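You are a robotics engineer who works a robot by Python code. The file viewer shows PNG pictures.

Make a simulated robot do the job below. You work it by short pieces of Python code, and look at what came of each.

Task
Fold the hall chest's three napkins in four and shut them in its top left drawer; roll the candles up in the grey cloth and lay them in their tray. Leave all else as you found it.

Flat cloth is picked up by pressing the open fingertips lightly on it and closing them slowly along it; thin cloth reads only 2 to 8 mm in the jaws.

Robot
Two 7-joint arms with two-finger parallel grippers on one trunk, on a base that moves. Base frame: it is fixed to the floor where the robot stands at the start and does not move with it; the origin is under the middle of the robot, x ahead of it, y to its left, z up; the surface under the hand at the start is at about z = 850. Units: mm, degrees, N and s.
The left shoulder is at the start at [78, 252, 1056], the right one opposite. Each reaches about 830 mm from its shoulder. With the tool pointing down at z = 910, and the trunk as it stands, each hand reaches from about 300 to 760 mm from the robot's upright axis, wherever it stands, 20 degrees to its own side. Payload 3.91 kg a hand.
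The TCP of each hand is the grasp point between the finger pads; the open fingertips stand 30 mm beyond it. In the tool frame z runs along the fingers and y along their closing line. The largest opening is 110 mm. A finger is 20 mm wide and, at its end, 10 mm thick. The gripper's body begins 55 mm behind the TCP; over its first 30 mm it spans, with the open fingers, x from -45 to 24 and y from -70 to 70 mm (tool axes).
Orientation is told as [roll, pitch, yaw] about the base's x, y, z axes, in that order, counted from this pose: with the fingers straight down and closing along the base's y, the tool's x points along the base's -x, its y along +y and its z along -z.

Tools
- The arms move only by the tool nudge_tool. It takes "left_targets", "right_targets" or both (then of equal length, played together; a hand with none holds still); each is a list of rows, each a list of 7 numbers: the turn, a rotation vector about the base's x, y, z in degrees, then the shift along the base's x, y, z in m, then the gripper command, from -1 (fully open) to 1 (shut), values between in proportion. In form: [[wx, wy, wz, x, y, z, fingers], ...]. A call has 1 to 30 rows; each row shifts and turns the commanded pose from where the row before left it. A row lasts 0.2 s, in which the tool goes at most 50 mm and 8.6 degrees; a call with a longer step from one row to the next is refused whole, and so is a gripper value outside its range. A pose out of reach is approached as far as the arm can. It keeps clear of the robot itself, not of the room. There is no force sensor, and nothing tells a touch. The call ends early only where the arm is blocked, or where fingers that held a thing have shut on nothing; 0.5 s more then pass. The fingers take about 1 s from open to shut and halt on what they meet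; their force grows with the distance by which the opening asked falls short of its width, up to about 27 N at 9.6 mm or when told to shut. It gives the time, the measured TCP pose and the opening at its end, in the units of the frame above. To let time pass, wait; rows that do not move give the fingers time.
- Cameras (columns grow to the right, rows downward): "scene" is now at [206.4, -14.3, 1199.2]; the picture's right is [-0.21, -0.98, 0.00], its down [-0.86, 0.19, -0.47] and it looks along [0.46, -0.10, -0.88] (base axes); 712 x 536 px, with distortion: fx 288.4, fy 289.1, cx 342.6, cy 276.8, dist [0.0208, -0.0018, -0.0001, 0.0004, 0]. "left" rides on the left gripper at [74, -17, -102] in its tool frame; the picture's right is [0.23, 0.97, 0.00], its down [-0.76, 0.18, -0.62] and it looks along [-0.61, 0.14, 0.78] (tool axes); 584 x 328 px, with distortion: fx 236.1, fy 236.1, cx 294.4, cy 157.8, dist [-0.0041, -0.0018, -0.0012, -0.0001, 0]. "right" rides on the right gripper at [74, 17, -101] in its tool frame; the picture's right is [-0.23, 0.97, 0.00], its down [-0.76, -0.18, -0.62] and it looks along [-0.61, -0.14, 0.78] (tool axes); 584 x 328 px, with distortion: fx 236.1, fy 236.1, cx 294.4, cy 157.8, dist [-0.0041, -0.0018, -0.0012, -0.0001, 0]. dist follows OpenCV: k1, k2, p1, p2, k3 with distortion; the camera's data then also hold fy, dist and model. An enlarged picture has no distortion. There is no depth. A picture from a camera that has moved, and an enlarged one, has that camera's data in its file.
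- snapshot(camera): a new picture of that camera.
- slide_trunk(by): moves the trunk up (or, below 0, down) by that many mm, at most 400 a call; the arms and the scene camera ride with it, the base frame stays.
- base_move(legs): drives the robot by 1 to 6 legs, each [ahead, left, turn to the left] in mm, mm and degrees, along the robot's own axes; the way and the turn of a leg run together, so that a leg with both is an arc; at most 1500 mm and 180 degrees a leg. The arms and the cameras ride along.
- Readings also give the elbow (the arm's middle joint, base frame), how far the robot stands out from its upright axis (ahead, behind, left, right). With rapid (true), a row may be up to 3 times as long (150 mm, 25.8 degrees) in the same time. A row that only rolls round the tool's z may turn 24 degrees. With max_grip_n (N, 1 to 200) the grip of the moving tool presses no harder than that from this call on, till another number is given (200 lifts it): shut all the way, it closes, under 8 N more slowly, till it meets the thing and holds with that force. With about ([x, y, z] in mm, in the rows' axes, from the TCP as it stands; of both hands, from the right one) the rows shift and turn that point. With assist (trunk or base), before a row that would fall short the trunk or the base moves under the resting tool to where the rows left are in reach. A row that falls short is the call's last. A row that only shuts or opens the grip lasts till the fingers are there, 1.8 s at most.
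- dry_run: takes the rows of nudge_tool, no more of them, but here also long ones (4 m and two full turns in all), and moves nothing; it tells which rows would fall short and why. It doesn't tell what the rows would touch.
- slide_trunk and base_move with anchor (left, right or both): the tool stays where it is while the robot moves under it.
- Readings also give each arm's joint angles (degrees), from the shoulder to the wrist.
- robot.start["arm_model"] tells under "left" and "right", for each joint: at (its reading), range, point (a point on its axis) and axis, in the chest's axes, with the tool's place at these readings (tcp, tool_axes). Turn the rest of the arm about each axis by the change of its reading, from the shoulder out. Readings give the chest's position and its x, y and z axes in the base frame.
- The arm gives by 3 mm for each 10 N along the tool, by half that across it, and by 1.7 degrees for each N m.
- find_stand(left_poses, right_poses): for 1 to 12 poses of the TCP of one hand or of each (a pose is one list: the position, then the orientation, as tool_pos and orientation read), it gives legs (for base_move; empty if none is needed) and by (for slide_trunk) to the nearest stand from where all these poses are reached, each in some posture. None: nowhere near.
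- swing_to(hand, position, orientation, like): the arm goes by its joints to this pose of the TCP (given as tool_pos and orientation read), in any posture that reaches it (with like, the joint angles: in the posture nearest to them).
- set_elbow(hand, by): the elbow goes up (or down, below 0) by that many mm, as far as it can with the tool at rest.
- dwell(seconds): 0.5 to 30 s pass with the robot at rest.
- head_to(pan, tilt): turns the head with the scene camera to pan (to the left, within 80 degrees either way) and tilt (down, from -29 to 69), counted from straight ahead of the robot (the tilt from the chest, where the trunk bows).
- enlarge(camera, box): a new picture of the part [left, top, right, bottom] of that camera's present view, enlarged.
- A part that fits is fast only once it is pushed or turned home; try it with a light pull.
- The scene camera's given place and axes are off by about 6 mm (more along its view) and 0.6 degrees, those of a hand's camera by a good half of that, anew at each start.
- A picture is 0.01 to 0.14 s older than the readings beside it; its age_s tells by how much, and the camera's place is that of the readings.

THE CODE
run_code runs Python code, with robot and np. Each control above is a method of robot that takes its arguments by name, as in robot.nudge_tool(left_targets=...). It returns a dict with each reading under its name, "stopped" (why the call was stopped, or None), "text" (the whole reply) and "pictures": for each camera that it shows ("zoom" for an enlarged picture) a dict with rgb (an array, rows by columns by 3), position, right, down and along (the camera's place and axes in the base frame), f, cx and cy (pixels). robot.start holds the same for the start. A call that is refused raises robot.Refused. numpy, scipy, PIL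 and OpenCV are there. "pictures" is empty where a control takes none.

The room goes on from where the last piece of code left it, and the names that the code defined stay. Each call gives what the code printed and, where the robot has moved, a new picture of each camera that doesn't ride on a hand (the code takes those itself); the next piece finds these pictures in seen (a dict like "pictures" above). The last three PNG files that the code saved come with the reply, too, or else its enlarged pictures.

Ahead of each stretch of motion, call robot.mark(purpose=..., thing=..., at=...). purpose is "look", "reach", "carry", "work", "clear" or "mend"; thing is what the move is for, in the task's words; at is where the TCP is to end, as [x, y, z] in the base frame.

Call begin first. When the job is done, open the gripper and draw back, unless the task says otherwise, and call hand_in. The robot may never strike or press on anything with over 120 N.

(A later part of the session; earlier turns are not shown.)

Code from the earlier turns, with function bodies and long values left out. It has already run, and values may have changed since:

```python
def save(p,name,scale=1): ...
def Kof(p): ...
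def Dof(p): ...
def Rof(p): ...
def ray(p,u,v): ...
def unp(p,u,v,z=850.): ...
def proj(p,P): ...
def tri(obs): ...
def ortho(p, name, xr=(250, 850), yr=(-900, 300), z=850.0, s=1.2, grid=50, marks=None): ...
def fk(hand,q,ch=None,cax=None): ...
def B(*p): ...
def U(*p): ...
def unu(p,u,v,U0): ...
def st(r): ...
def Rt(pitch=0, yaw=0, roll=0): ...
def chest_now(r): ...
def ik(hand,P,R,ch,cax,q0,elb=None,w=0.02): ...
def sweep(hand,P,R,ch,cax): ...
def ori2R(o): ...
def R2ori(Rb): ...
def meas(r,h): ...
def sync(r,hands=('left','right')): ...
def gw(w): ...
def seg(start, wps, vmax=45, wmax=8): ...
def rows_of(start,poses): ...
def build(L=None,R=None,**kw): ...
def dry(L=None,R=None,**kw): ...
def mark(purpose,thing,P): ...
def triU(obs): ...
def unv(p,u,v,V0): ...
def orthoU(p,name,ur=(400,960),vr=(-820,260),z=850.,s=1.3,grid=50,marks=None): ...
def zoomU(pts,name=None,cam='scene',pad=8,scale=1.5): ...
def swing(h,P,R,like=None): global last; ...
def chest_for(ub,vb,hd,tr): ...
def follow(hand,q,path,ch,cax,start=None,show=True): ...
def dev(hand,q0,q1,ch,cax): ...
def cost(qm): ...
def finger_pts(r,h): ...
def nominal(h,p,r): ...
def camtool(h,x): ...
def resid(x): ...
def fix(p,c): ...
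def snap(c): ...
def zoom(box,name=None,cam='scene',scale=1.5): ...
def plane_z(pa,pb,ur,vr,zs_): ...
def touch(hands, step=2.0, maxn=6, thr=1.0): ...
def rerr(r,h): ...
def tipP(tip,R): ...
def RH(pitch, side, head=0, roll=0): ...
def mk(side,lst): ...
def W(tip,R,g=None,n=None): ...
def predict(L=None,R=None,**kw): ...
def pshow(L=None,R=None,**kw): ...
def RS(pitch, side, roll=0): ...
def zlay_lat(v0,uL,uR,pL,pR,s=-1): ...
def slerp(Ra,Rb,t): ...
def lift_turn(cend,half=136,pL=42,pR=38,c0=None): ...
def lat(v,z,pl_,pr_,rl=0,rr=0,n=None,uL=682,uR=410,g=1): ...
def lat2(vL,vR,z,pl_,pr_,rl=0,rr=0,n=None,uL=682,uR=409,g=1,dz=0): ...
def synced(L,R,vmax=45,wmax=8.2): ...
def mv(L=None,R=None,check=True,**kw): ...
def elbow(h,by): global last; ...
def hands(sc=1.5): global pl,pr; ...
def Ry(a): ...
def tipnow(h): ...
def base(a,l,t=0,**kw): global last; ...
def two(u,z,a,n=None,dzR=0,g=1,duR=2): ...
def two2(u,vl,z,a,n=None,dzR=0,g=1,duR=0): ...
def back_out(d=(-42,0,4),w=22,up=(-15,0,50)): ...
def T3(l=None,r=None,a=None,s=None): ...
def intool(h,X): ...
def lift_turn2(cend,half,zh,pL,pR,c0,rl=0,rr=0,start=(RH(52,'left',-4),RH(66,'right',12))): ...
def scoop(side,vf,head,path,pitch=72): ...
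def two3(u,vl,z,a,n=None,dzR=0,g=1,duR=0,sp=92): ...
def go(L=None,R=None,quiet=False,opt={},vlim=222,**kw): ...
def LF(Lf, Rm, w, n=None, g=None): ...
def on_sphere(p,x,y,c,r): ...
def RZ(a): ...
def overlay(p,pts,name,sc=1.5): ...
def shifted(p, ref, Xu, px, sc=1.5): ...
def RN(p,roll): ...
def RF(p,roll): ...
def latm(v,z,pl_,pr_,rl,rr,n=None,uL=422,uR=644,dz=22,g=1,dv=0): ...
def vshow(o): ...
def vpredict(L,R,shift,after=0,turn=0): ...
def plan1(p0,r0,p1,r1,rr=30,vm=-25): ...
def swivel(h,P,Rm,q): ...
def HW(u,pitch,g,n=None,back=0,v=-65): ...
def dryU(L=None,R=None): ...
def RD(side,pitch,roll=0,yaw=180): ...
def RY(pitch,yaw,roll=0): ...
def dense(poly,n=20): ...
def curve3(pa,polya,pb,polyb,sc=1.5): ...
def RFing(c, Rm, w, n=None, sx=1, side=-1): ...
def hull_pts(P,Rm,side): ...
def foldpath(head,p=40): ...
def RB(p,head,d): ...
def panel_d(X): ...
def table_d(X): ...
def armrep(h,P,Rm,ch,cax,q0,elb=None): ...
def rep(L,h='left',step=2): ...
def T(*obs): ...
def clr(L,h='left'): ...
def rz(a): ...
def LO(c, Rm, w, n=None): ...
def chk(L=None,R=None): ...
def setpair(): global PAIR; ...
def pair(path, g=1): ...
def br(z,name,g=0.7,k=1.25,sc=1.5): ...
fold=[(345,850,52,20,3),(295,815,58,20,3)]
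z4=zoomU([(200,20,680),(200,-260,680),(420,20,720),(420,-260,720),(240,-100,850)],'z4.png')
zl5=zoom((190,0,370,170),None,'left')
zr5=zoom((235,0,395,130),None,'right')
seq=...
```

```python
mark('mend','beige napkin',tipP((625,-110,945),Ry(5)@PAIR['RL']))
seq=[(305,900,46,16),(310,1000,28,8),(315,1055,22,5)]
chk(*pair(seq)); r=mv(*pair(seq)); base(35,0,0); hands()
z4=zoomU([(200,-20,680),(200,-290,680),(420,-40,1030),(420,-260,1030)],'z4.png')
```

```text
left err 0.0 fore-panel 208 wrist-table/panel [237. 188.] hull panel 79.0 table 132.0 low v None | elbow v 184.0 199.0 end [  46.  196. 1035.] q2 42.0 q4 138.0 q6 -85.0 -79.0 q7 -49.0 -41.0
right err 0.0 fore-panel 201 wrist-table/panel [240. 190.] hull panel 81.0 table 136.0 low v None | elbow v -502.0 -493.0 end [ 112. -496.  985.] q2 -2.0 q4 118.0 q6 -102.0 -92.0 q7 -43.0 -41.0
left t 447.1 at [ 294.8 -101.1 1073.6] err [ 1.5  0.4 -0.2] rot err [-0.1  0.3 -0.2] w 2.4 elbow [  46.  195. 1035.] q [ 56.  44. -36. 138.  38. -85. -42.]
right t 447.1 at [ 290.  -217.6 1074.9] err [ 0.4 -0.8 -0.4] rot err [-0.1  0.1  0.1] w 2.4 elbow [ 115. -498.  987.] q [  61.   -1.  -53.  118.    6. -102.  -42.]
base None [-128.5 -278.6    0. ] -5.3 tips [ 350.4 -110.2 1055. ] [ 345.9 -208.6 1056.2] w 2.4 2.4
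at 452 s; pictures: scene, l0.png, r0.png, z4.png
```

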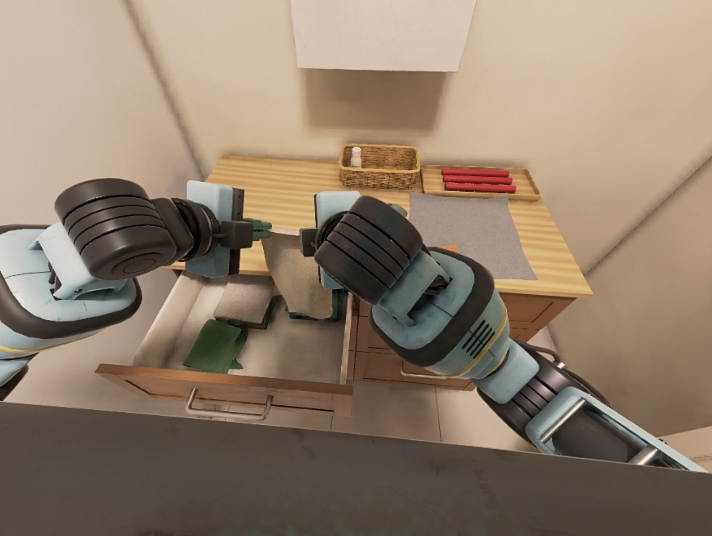

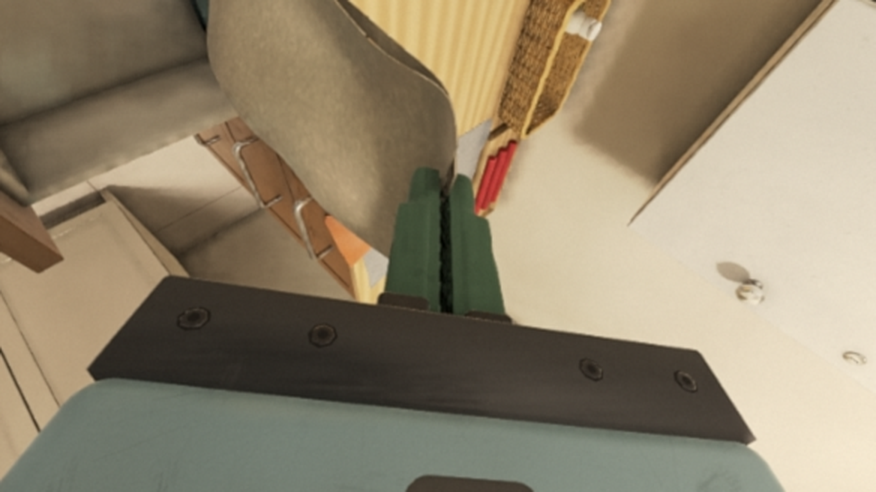

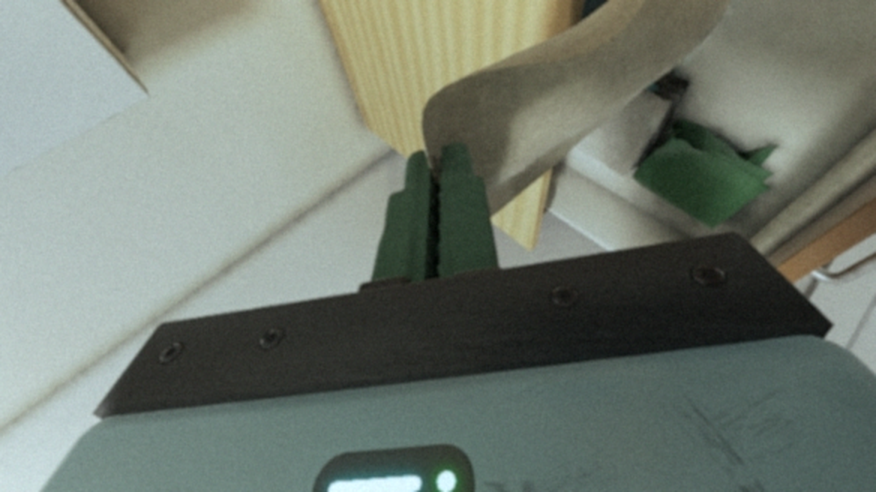

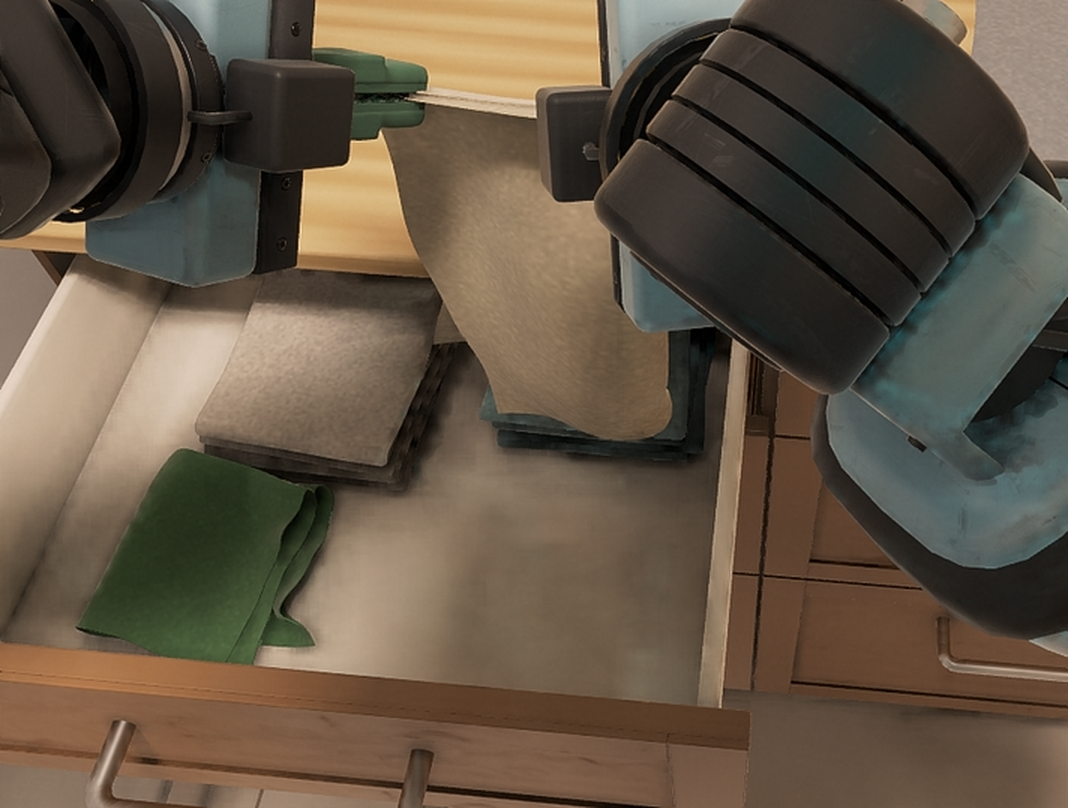

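```python
mark('work','beige napkin',tipP((620,-110,972),Ry(8)@PAIR['RL']))
seq=[(440,1010,19,5,3),(520,975,14,5,3),(590,965,10,5,3)]
chk(*pair(seq)); r=mv(*pair(seq)); hands()
z4=zoomU([(370,-40,850),(370,-290,850),(600,-60,960),(600,-270,960)],'z4.png')
```

```text
left err 0.0 fore-panel 196 wrist-table/panel [192. 300.] hull panel 219.0 table 90.0 low v None | elbow v 108.0 189.0 end [ 142.  108. 1021.] q2 27.0 q4 132.0 q6 -80.0 -42.0 q7 -64.0 -45.0
right err 0.0 fore-panel 252 wrist-table/panel [193. 298.] hull panel 218.0 table 91.0 low v None | elbow v -515.0 -485.0 end [ 181. -485. 1030.] q2 -3.0 q4 113.0 q6 -95.0 -47.0 q7 -48.0 -43.0
left t 453.9 at [ 565.9 -101.2  979.2] err [1.  0.3 0.4] rot err [ 0.2 -0.1  0.1] w 2.4 elbow [ 144.  109. 1022.] q [ 64.  27. -45.  82.  28. -42. -64.]
right t 453.9 at [ 561.3 -216.7  979.6] err [0.4 0.2 0.1] rot err [-0.1  0.1 -0. ] w 2.4 elbow [ 182. -484. 1030.] q [ 70.  -4. -51.  63.   3. -48. -48.]
at 454 s; pictures: scene, l0.png, r0.png, z4.png
```

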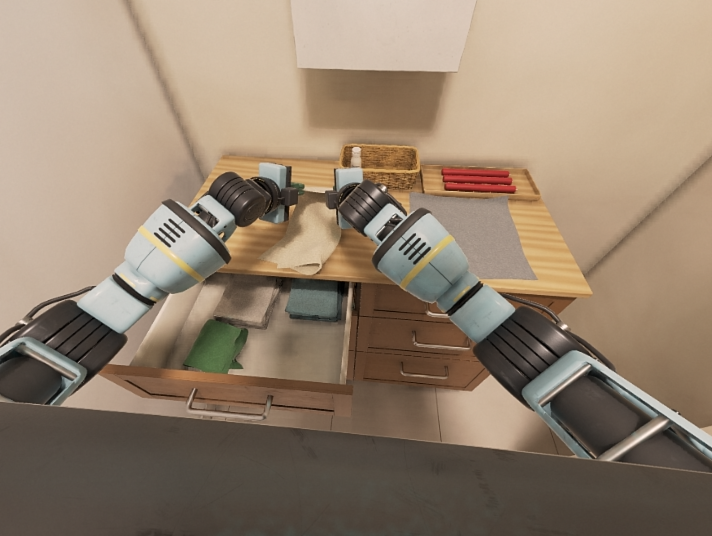

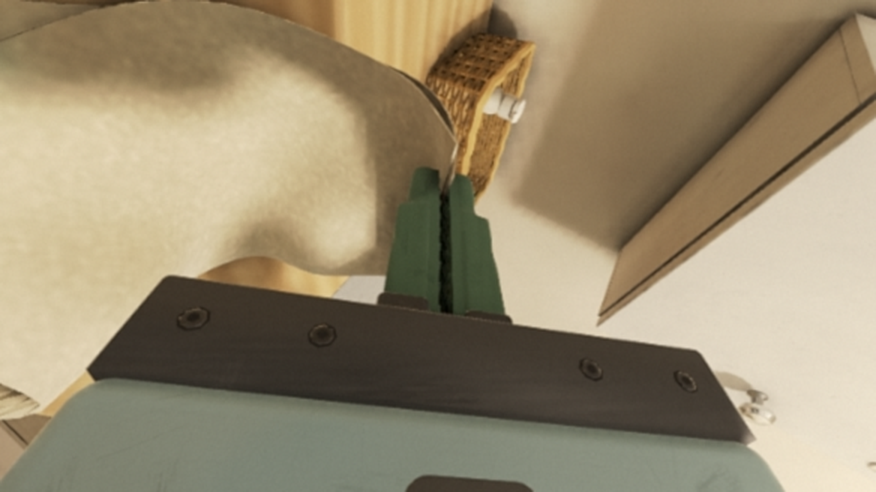

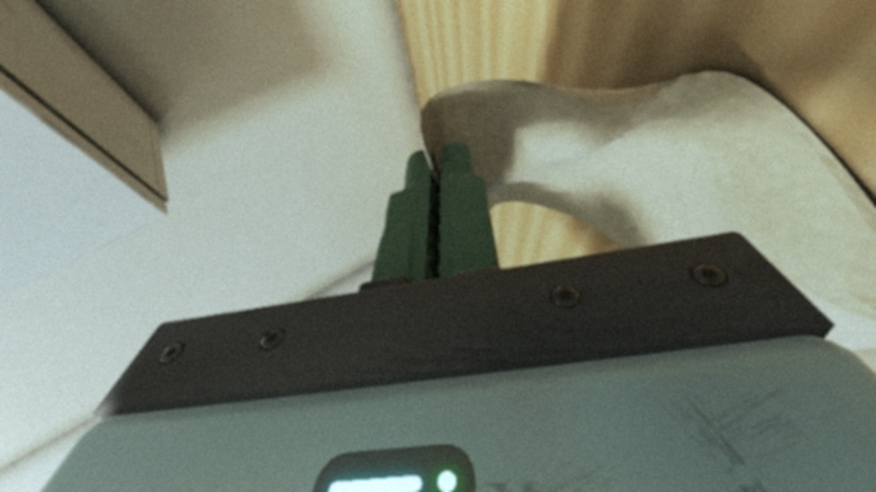

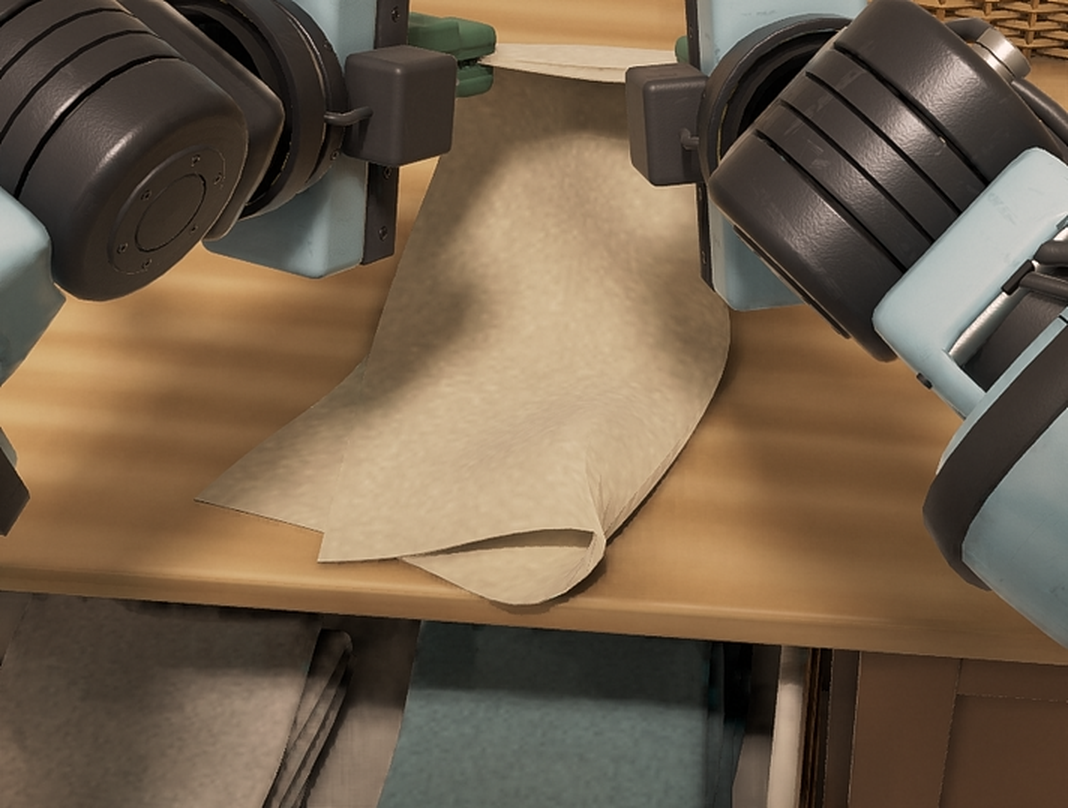

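```python
for x,y in [(195,499),(317,561),(400,560),(515,604),(600,545),(730,320),(360,365)]: print(U(unp(z4,x/1.5,y/1.5,851)).round())
seq=[(520,1000,12,5),(560,920,6,5),(640,895,2,5),(685,885,0,5)]
for sh in [(0,0,0),(0,100,0),(40,60,0),(40,100,0),(0,100,-80),(60,100,0),(0,60,-120)]:
    print(sh); vshow(vpredict(*pair(seq),sh,1))
print(dryU(*pair(seq)))
```

```text
[467. -19. 851.]
[441. -73. 851.]
[ 444. -104.  851.]
[ 427. -150.  851.]
[ 458. -178.  851.]
[ 585. -215.  851.]
[545. -67. 851.]
(0, 0, 0)
  left err 0.0 q4 26.0 103.0 q6 -55.0 q2 10.0 q7 -66.0 -53.0 elbow v 6.0 145.0
  right err 39.1 q4 11.0 86.0 q6 -65.0 q2 -18.0 q7 -47.0 5.0 elbow v -510.0 -400.0
(0, 100, 0)
  left err 5.3 q4 11.0 99.0 q6 -62.0 q2 -7.0 q7 -57.0 -50.0 elbow v 13.0 170.0
  right err 8.4 q4 11.0 97.0 q6 -64.0 q2 -11.0 q7 -52.0 -42.0 elbow v -492.0 -349.0
(40, 60, 0)
  left err 0.0 q4 50.0 110.0 q6 -64.0 q2 10.0 q7 -56.0 -50.0 elbow v 72.0 174.0
  right err 0.0 q4 36.0 102.0 q6 -70.0 q2 -6.0 q7 -48.0 -35.0 elbow v -510.0 -412.0
(40, 100, 0)
  left err 0.0 q4 46.0 108.0 q6 -67.0 q2 5.0 q7 -55.0 -48.0 elbow v 81.0 181.0
  right err 0.0 q4 44.0 106.0 q6 -69.0 q2 0.0 q7 -50.0 -46.0 elbow v -498.0 -407.0
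(0, 100, -80)
  left err 0.0 q4 41.0 102.0 q6 -71.0 q2 4.0 q7 -59.0 -52.0 elbow v 77.0 170.0
  right err 0.0 q4 39.0 100.0 q6 -74.0 q2 -0.0 q7 -56.0 -51.0 elbow v -493.0 -403.0
(60, 100, 0)
  left err 0.0 q4 55.0 112.0 q6 -69.0 q2 8.0 q7 -54.0 -46.0 elbow v 98.0 185.0
  right err 0.0 q4 53.0 111.0 q6 -71.0 q2 4.0 q7 -48.0 -42.0 elbow v -509.0 -428.0
(0, 60, -120)
  left err 0.0 q4 51.0 104.0 q6 -73.0 q2 11.0 q7 -66.0 -54.0 elbow v 78.0 161.0
  right err 0.0 q4 38.0 96.0 q6 -78.0 q2 -5.0 q7 -54.0 -51.0 elbow v -495.0 -419.0
right hand would fall short: row 8, 9 (row 8: the arm is stretched; short by 23.0 mm and 1.0 degrees; the last pose is in reach with the trunk moved by -200.0 mm; with assist the robot looks for a place from which the rows are in reach)
at 454 s; pictures: scene
```

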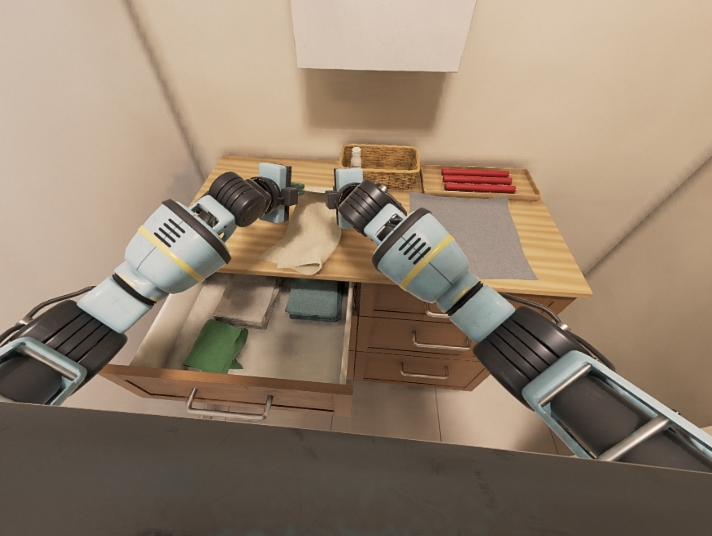

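```python
seq=[(620,935,8,5,2),(638,905,7,5,2)]
L,R=pair(seq); chk(L,R); print(dryU(L,R)); r=mv(L,R)
mark('clear','beige napkin',tipP((420,-80,980),Ry(15)@PAIR['RL']))
L,R=pair([(638,907,7,5,2,gw(22)),(610,935,7,5,2,gw(24)),(560,985,12,5,2,gw(30))])
L+=[W((440,-50,985),RH(58,'left',-18),gw(60))]; R+=[W((440,-290,985),RH(58,'right',18),gw(60))]
chk(L,R); r=mv(L,R); hands()
z4=zoomU([(380,20,850),(380,-290,850),(760,0,850),(760,-290,850)],'z4.png')
```

```text
left err 0.0 fore-panel 194 wrist-table/panel [125. 302.] hull panel 283.0 table 25.0 low v None | elbow v 68.0 99.0 end [ 163.   68. 1023.] q2 20.0 q4 76.0 q6 -38.0 -25.0 q7 -71.0 -66.0
right err 0.0 fore-panel 246 wrist-table/panel [125. 299.] hull panel 280.0 table 26.0 low v None | elbow v -475.0 -430.0 end [ 188. -430. 1064.] q2 -13.0 q4 56.0 q6 -42.0 -23.0 q7 -47.0 -43.0
every row is in reach
left t 455.3 at [ 612.9 -101.6  917.8] err [ 0.7 -0.2  0.3] rot err [-0.   0.1  0.2] w 2.4 elbow [ 163.   66. 1023.] q [ 67.  20. -49.  59.  31. -25. -71.]
right t 455.3 at [ 608.8 -216.9  917.7] err [ 0.6 -0.  -0.3] rot err [ 0.2 -0.3  0. ] w 2.4 elbow [ 187. -428. 1064.] q [ 76. -13. -50.  28.  -6. -22. -42.]
left err 0.0 fore-panel 190 wrist-table/panel [126. 270.] hull panel 191.0 table 26.0 low v None | elbow v 68.0 216.0 end [  46.  216. 1031.] q2 20.0 q4 119.0 q6 -56.0 -25.0 q7 -71.0 -54.0
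right err 0.0 fore-panel 241 wrist-table/panel [126. 275.] hull panel 194.0 table 27.0 low v None | elbow v -585.0 -431.0 end [ 121. -585.  965.] q2 -13.0 q4 110.0 q6 -76.0 -23.0 q7 -51.0 -43.0
left t 458.3 at [ 416.6  -41.9 1000.6] err [ 0.7  0.2 -0.3] rot err [-0.2  0.2 -0.1] w 60.2 elbow [  47.  214. 1028.] q [ 49.  49. -38. 119.  29. -57. -55.]
right t 458.3 at [ 416.2 -297.6 1000.3] err [ 0.4  0.2 -0.6] rot err [ 0.2  0.1 -0. ] w 59.8 elbow [ 126. -592.  970.] q [ 56.  15. -51. 110.   5. -76. -49.]
at 458 s; pictures: scene, l0.png, r0.png, z4.png
```

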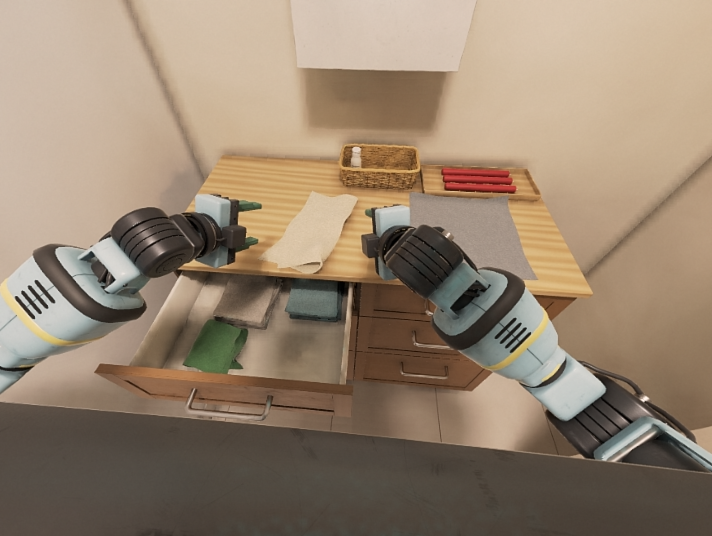

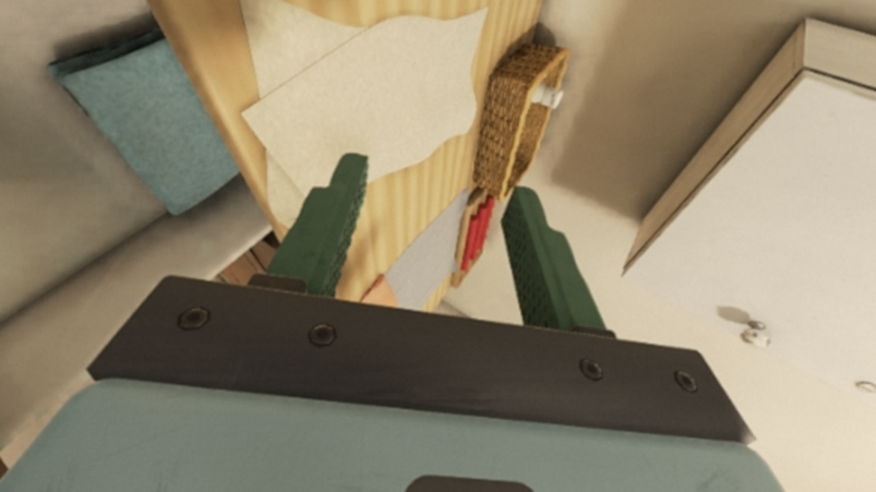

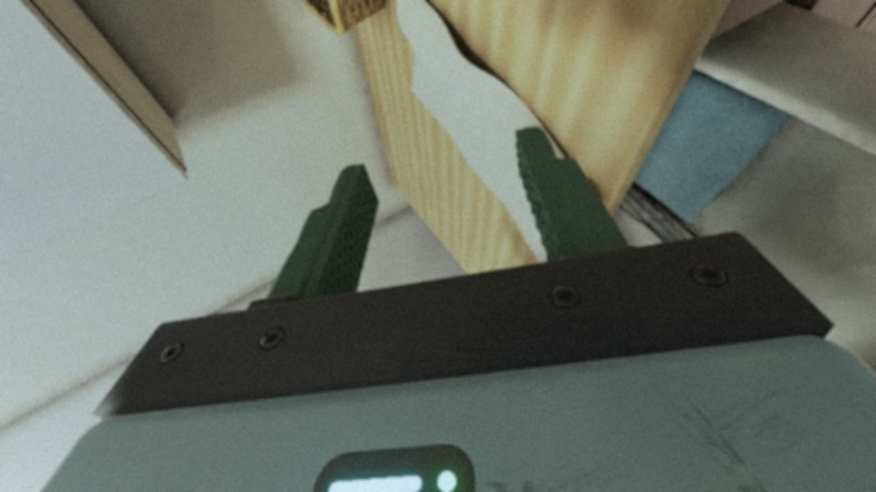

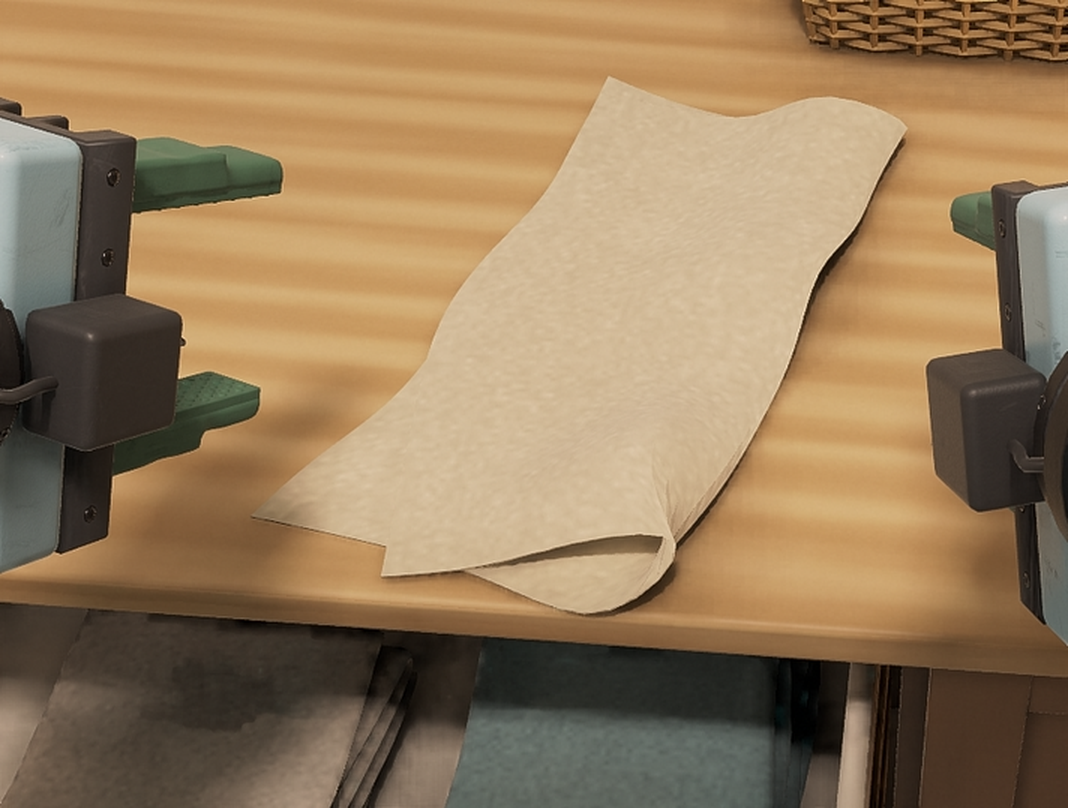

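```python
z5=zoomU([(415,0,850),(415,-220,850),(560,-10,850),(560,-220,850)],'z5.png')
orthoU(z4,'o.png',(400,780),(-300,40),851.,2.5,50)
zl5=zoom((130,0,300,160),'zl5.png','left')
```

```text
at 458 s; pictures: z5.png, o.png, zl5.png
```

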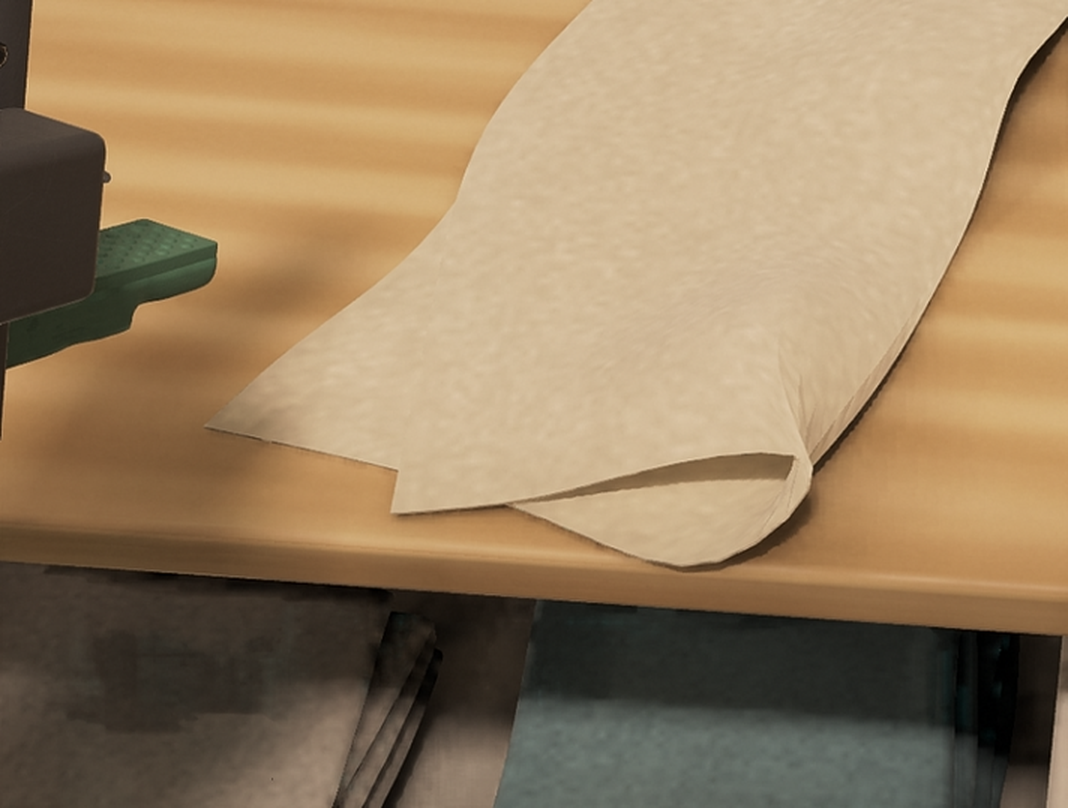

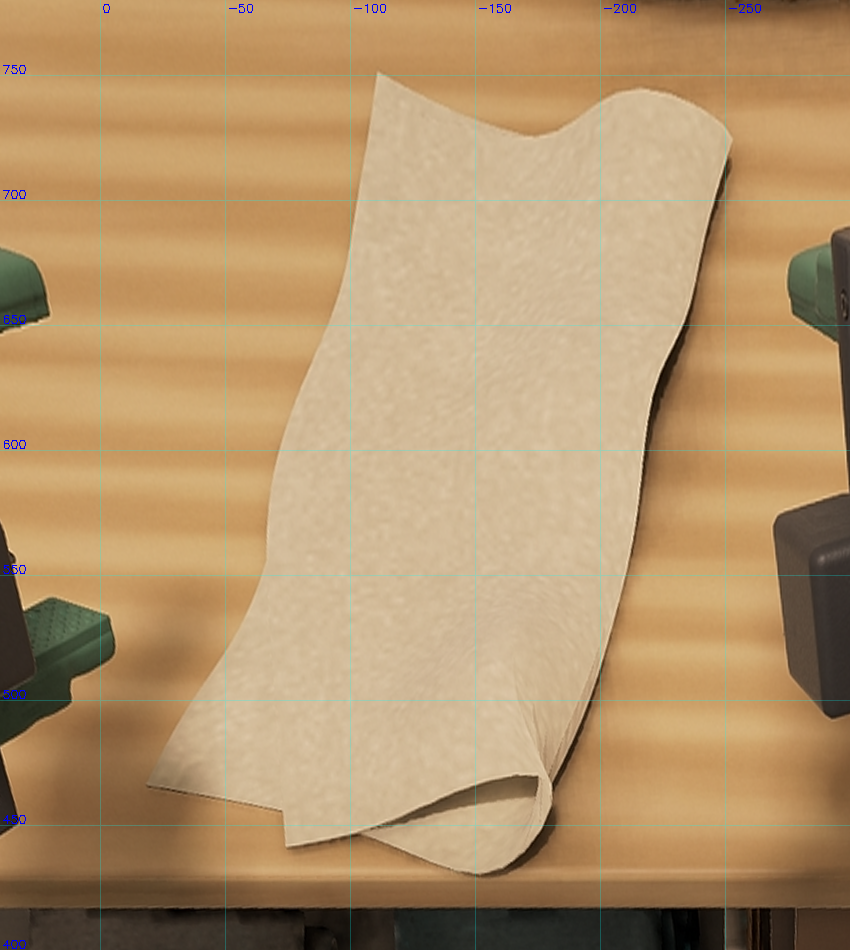

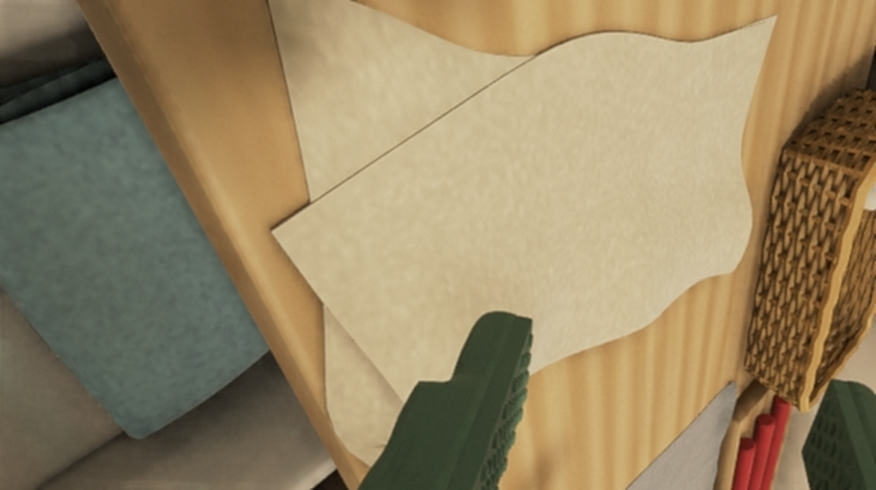

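```python
RE=RH(78,'left',-14)
mark('mend','beige napkin',LF((460,-145,868),RE,40)[0])
L=[W((400,-90,940),RH(70,'left',-16),gw(45)),LF((405,-130,872),RE,40)]
chk(L,None); r=mv(L,None); pl=snap('left'); save(pl,'l0.png',1.5)
z5=zoomU([(400,0,850),(400,-220,850),(560,-10,850),(560,-220,850)],'z5b.png')
zl5=zoom((230,40,390,190),'zl5.png','left')
```

```text
left err 0.0 fore-panel 109 wrist-table/panel [189. 112.] hull panel 69.0 table 105.0 low v None | elbow v 106.0 202.0 end [-45. 106. 910.] q2 26.0 q4 124.0 q6 -52.0 -33.0 q7 -49.0 -40.0
left t 459.7 at [ 381.4 -124.6  897.2] err [ 0.9 -0.7 -0.6] rot err [-0.1 -0.1  0.1] w 39.5 elbow [-45. 105. 911.] q [ 22.  26. -34. 112. -25. -33. -40.]
at 460 s; pictures: scene, l0.png, z5b.png, zl5.png
```

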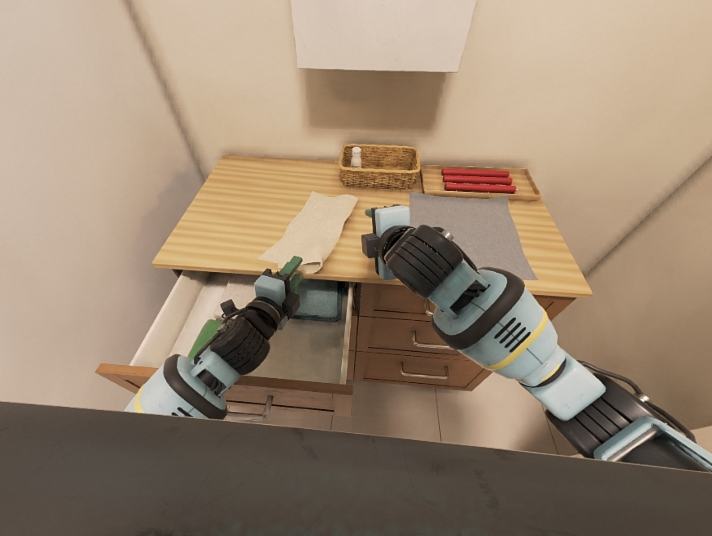

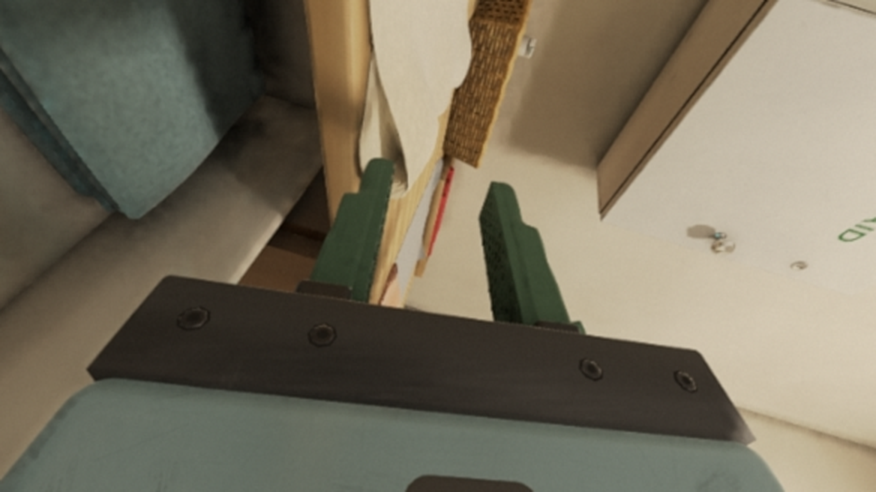

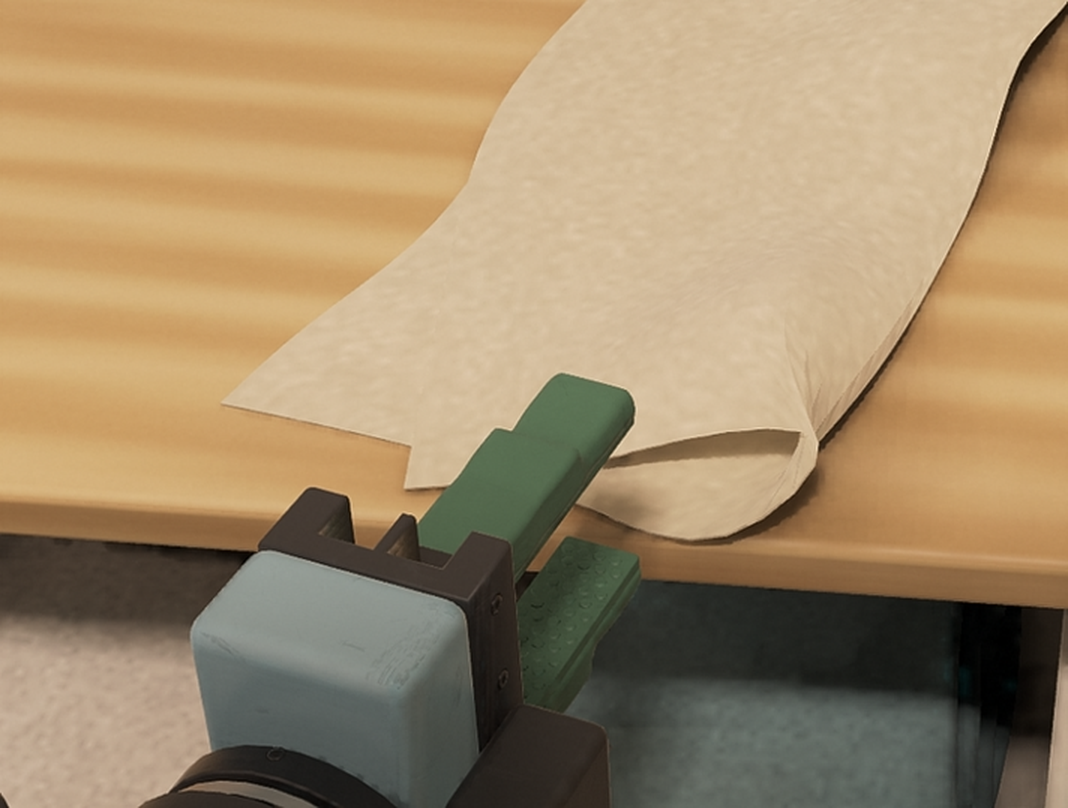

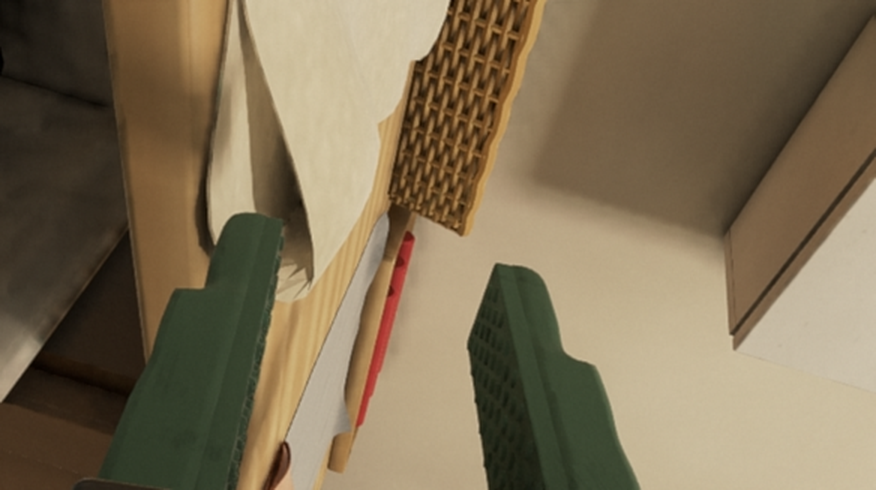

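```python
print(curve3(z5,[(610,465),(660,448),(710,437),(760,430),(800,430)],zl5,[(240,0),(255,60),(275,120),(295,175),(308,230),(313,275)]))
print(curve3(z5,[(600,510),(650,530),(690,541),(740,533),(790,500)],zl5,[(226,0),(218,80),(210,160),(207,220),(215,250)]))
print('finger tip in scene',U(unp(z5,604/1.5,546/1.5,872)))
```

```text
[[ 455.5 -126.3  848.7    0. ]
 [ 461.  -139.   850.6    0. ]
 [ 460.8 -153.   856.8    0. ]
 [ 460.6 -166.6  861.2    0. ]
 [ 458.6 -177.7  864.6    0. ]]
[[ 444.4 -125.1  843.2    0.1]
 [ 438.5 -139.5  843.8    0. ]
 [ 435.3 -150.7  844.4    0. ]
 [ 440.5 -162.9  842.7    0. ]
 [ 460.2 -172.8  833.8    0.1]]
finger tip in scene [ 410.2723642  -135.79714768  872.        ]
at 460 s; pictures: none, as the robot has not moved
```

```python
RE=RH(76,'left',-8)
L=[LF((436,-153,864),RE,40,2),LF((462,-156,862),RE,40,3),LF((466,-155,872),RE,40,2),LF((473,-150,875),RE,40,2)]
chk(L,None); r=mv(L,None); pl=snap('left'); save(pl,'l0.png',1.5)
z5=zoomU([(400,0,850),(400,-220,850),(560,-10,850),(560,-220,850)],'z5b.png')
```

```text
left err 0.0 fore-panel 99 wrist-table/panel [136. 113.] hull panel 83.0 table 43.0 low v None | elbow v 47.0 82.0 end [ 15.  53. 909.] q2 15.0 q4 109.0 q6 -39.0 -37.0 q7 -41.0 -40.0
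left t 462.0 at [ 449.3 -146.9  902.1] err [ 0.3 -0.3  0.4] rot err [-0.3  0.1 -0. ] w 39.5 elbow [ 15.  53. 909.] q [ 33.  16. -35. 100. -25. -39. -42.]
at 462 s; pictures: scene, l0.png, z5b.png
```

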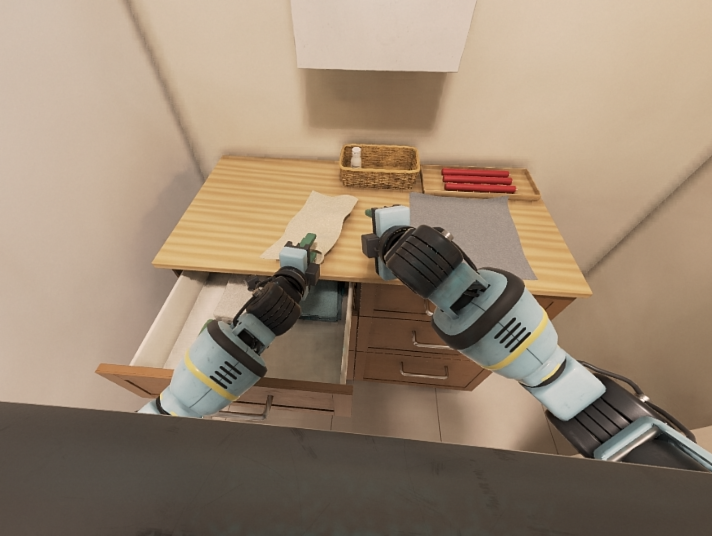

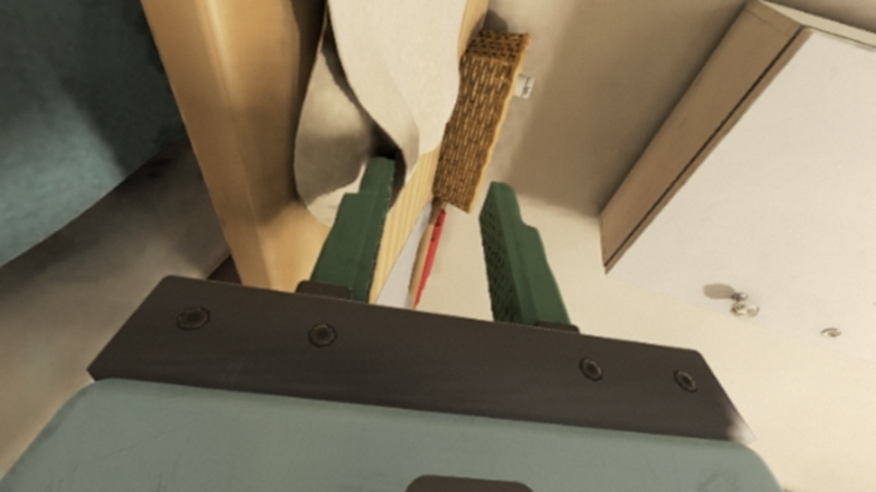

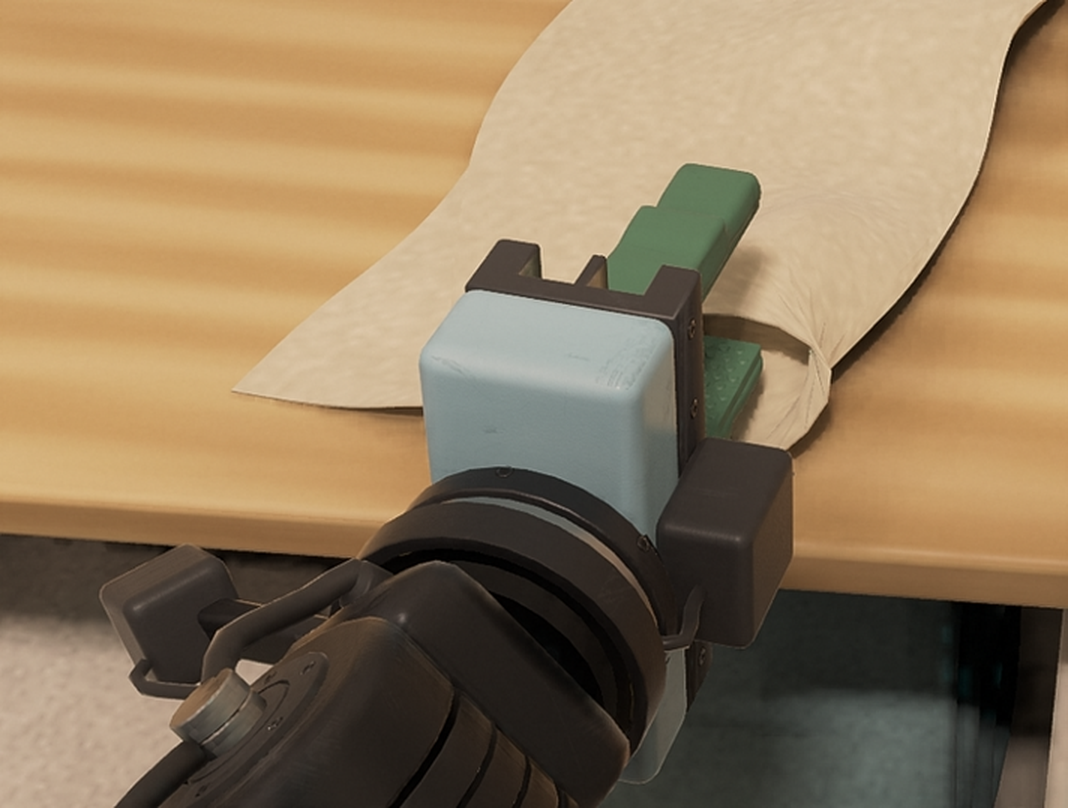

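```python
zl5=zoom((180,20,330,160),'zl5.png','left')
pr=snap('right'); save(pr,'r0.png',1.5)
print(curve3(z5,[(712,315),(750,320),(790,335),(810,350)],zl5,[(360,100),(390,200),(450,290),(470,330),(465,380)]))
```

```text
[[ 530.9 -140.4  828.3    0.1]
 [ 490.1 -160.7  871.3    0. ]
 [ 487.7 -171.1  871.     1.5]
 [ 488.7 -174.9  868.3    4.4]]
at 462 s; pictures: zl5.png, r0.png
```

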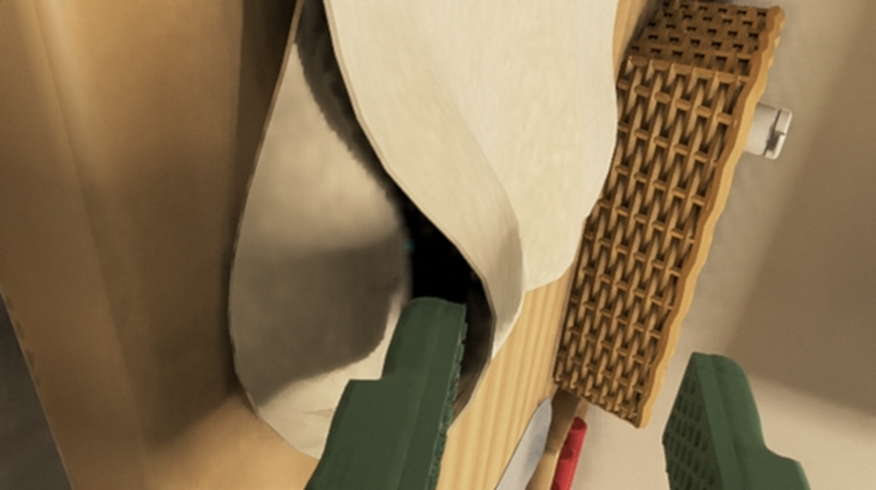

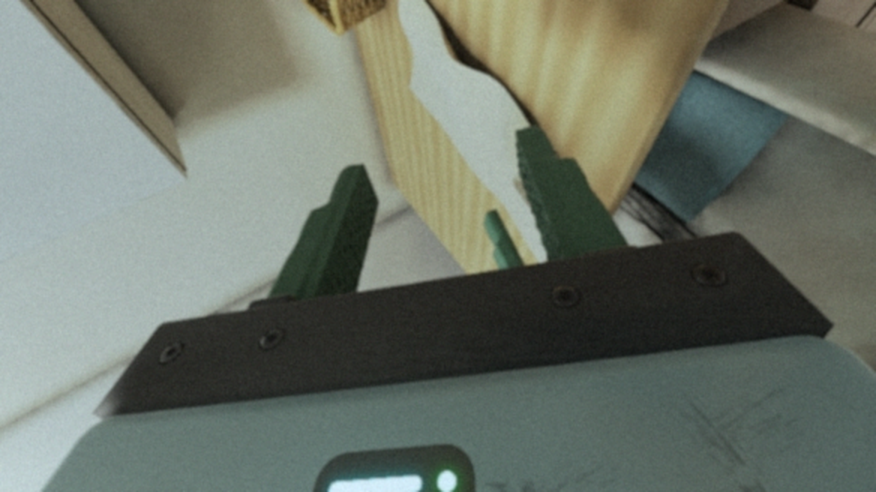

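```python
L=[LF((478,-153,869),RE,40,1),LF((503,-156,869),RE,40,3),LF((504,-154,886),RE,40,2)]
chk(L,None); r=mv(L,None); pl=snap('left')
zl5=zoom((150,0,350,170),'zl5.png','left')
z5=zoomU([(400,0,850),(400,-220,850),(600,-10,850),(600,-220,850)],'z5b.png')
```

```text
left err 0.0 fore-panel 102 wrist-table/panel [110. 137.] hull panel 140.0 table 12.0 low v None | elbow v 38.0 47.0 end [ 43.  45. 918.] q2 14.0 q4 98.0 q6 -38.0 -36.0 q7 -43.0 -41.0
left t 463.6 at [ 480.3 -151.1  912.8] err [ 0.3 -0.5  0.1] rot err [-0.3  0.1 -0. ] w 39.5 elbow [ 43.  44. 918.] q [ 38.  15. -35.  94. -23. -38. -42.]
at 464 s; pictures: scene, zl5.png, z5b.png
```

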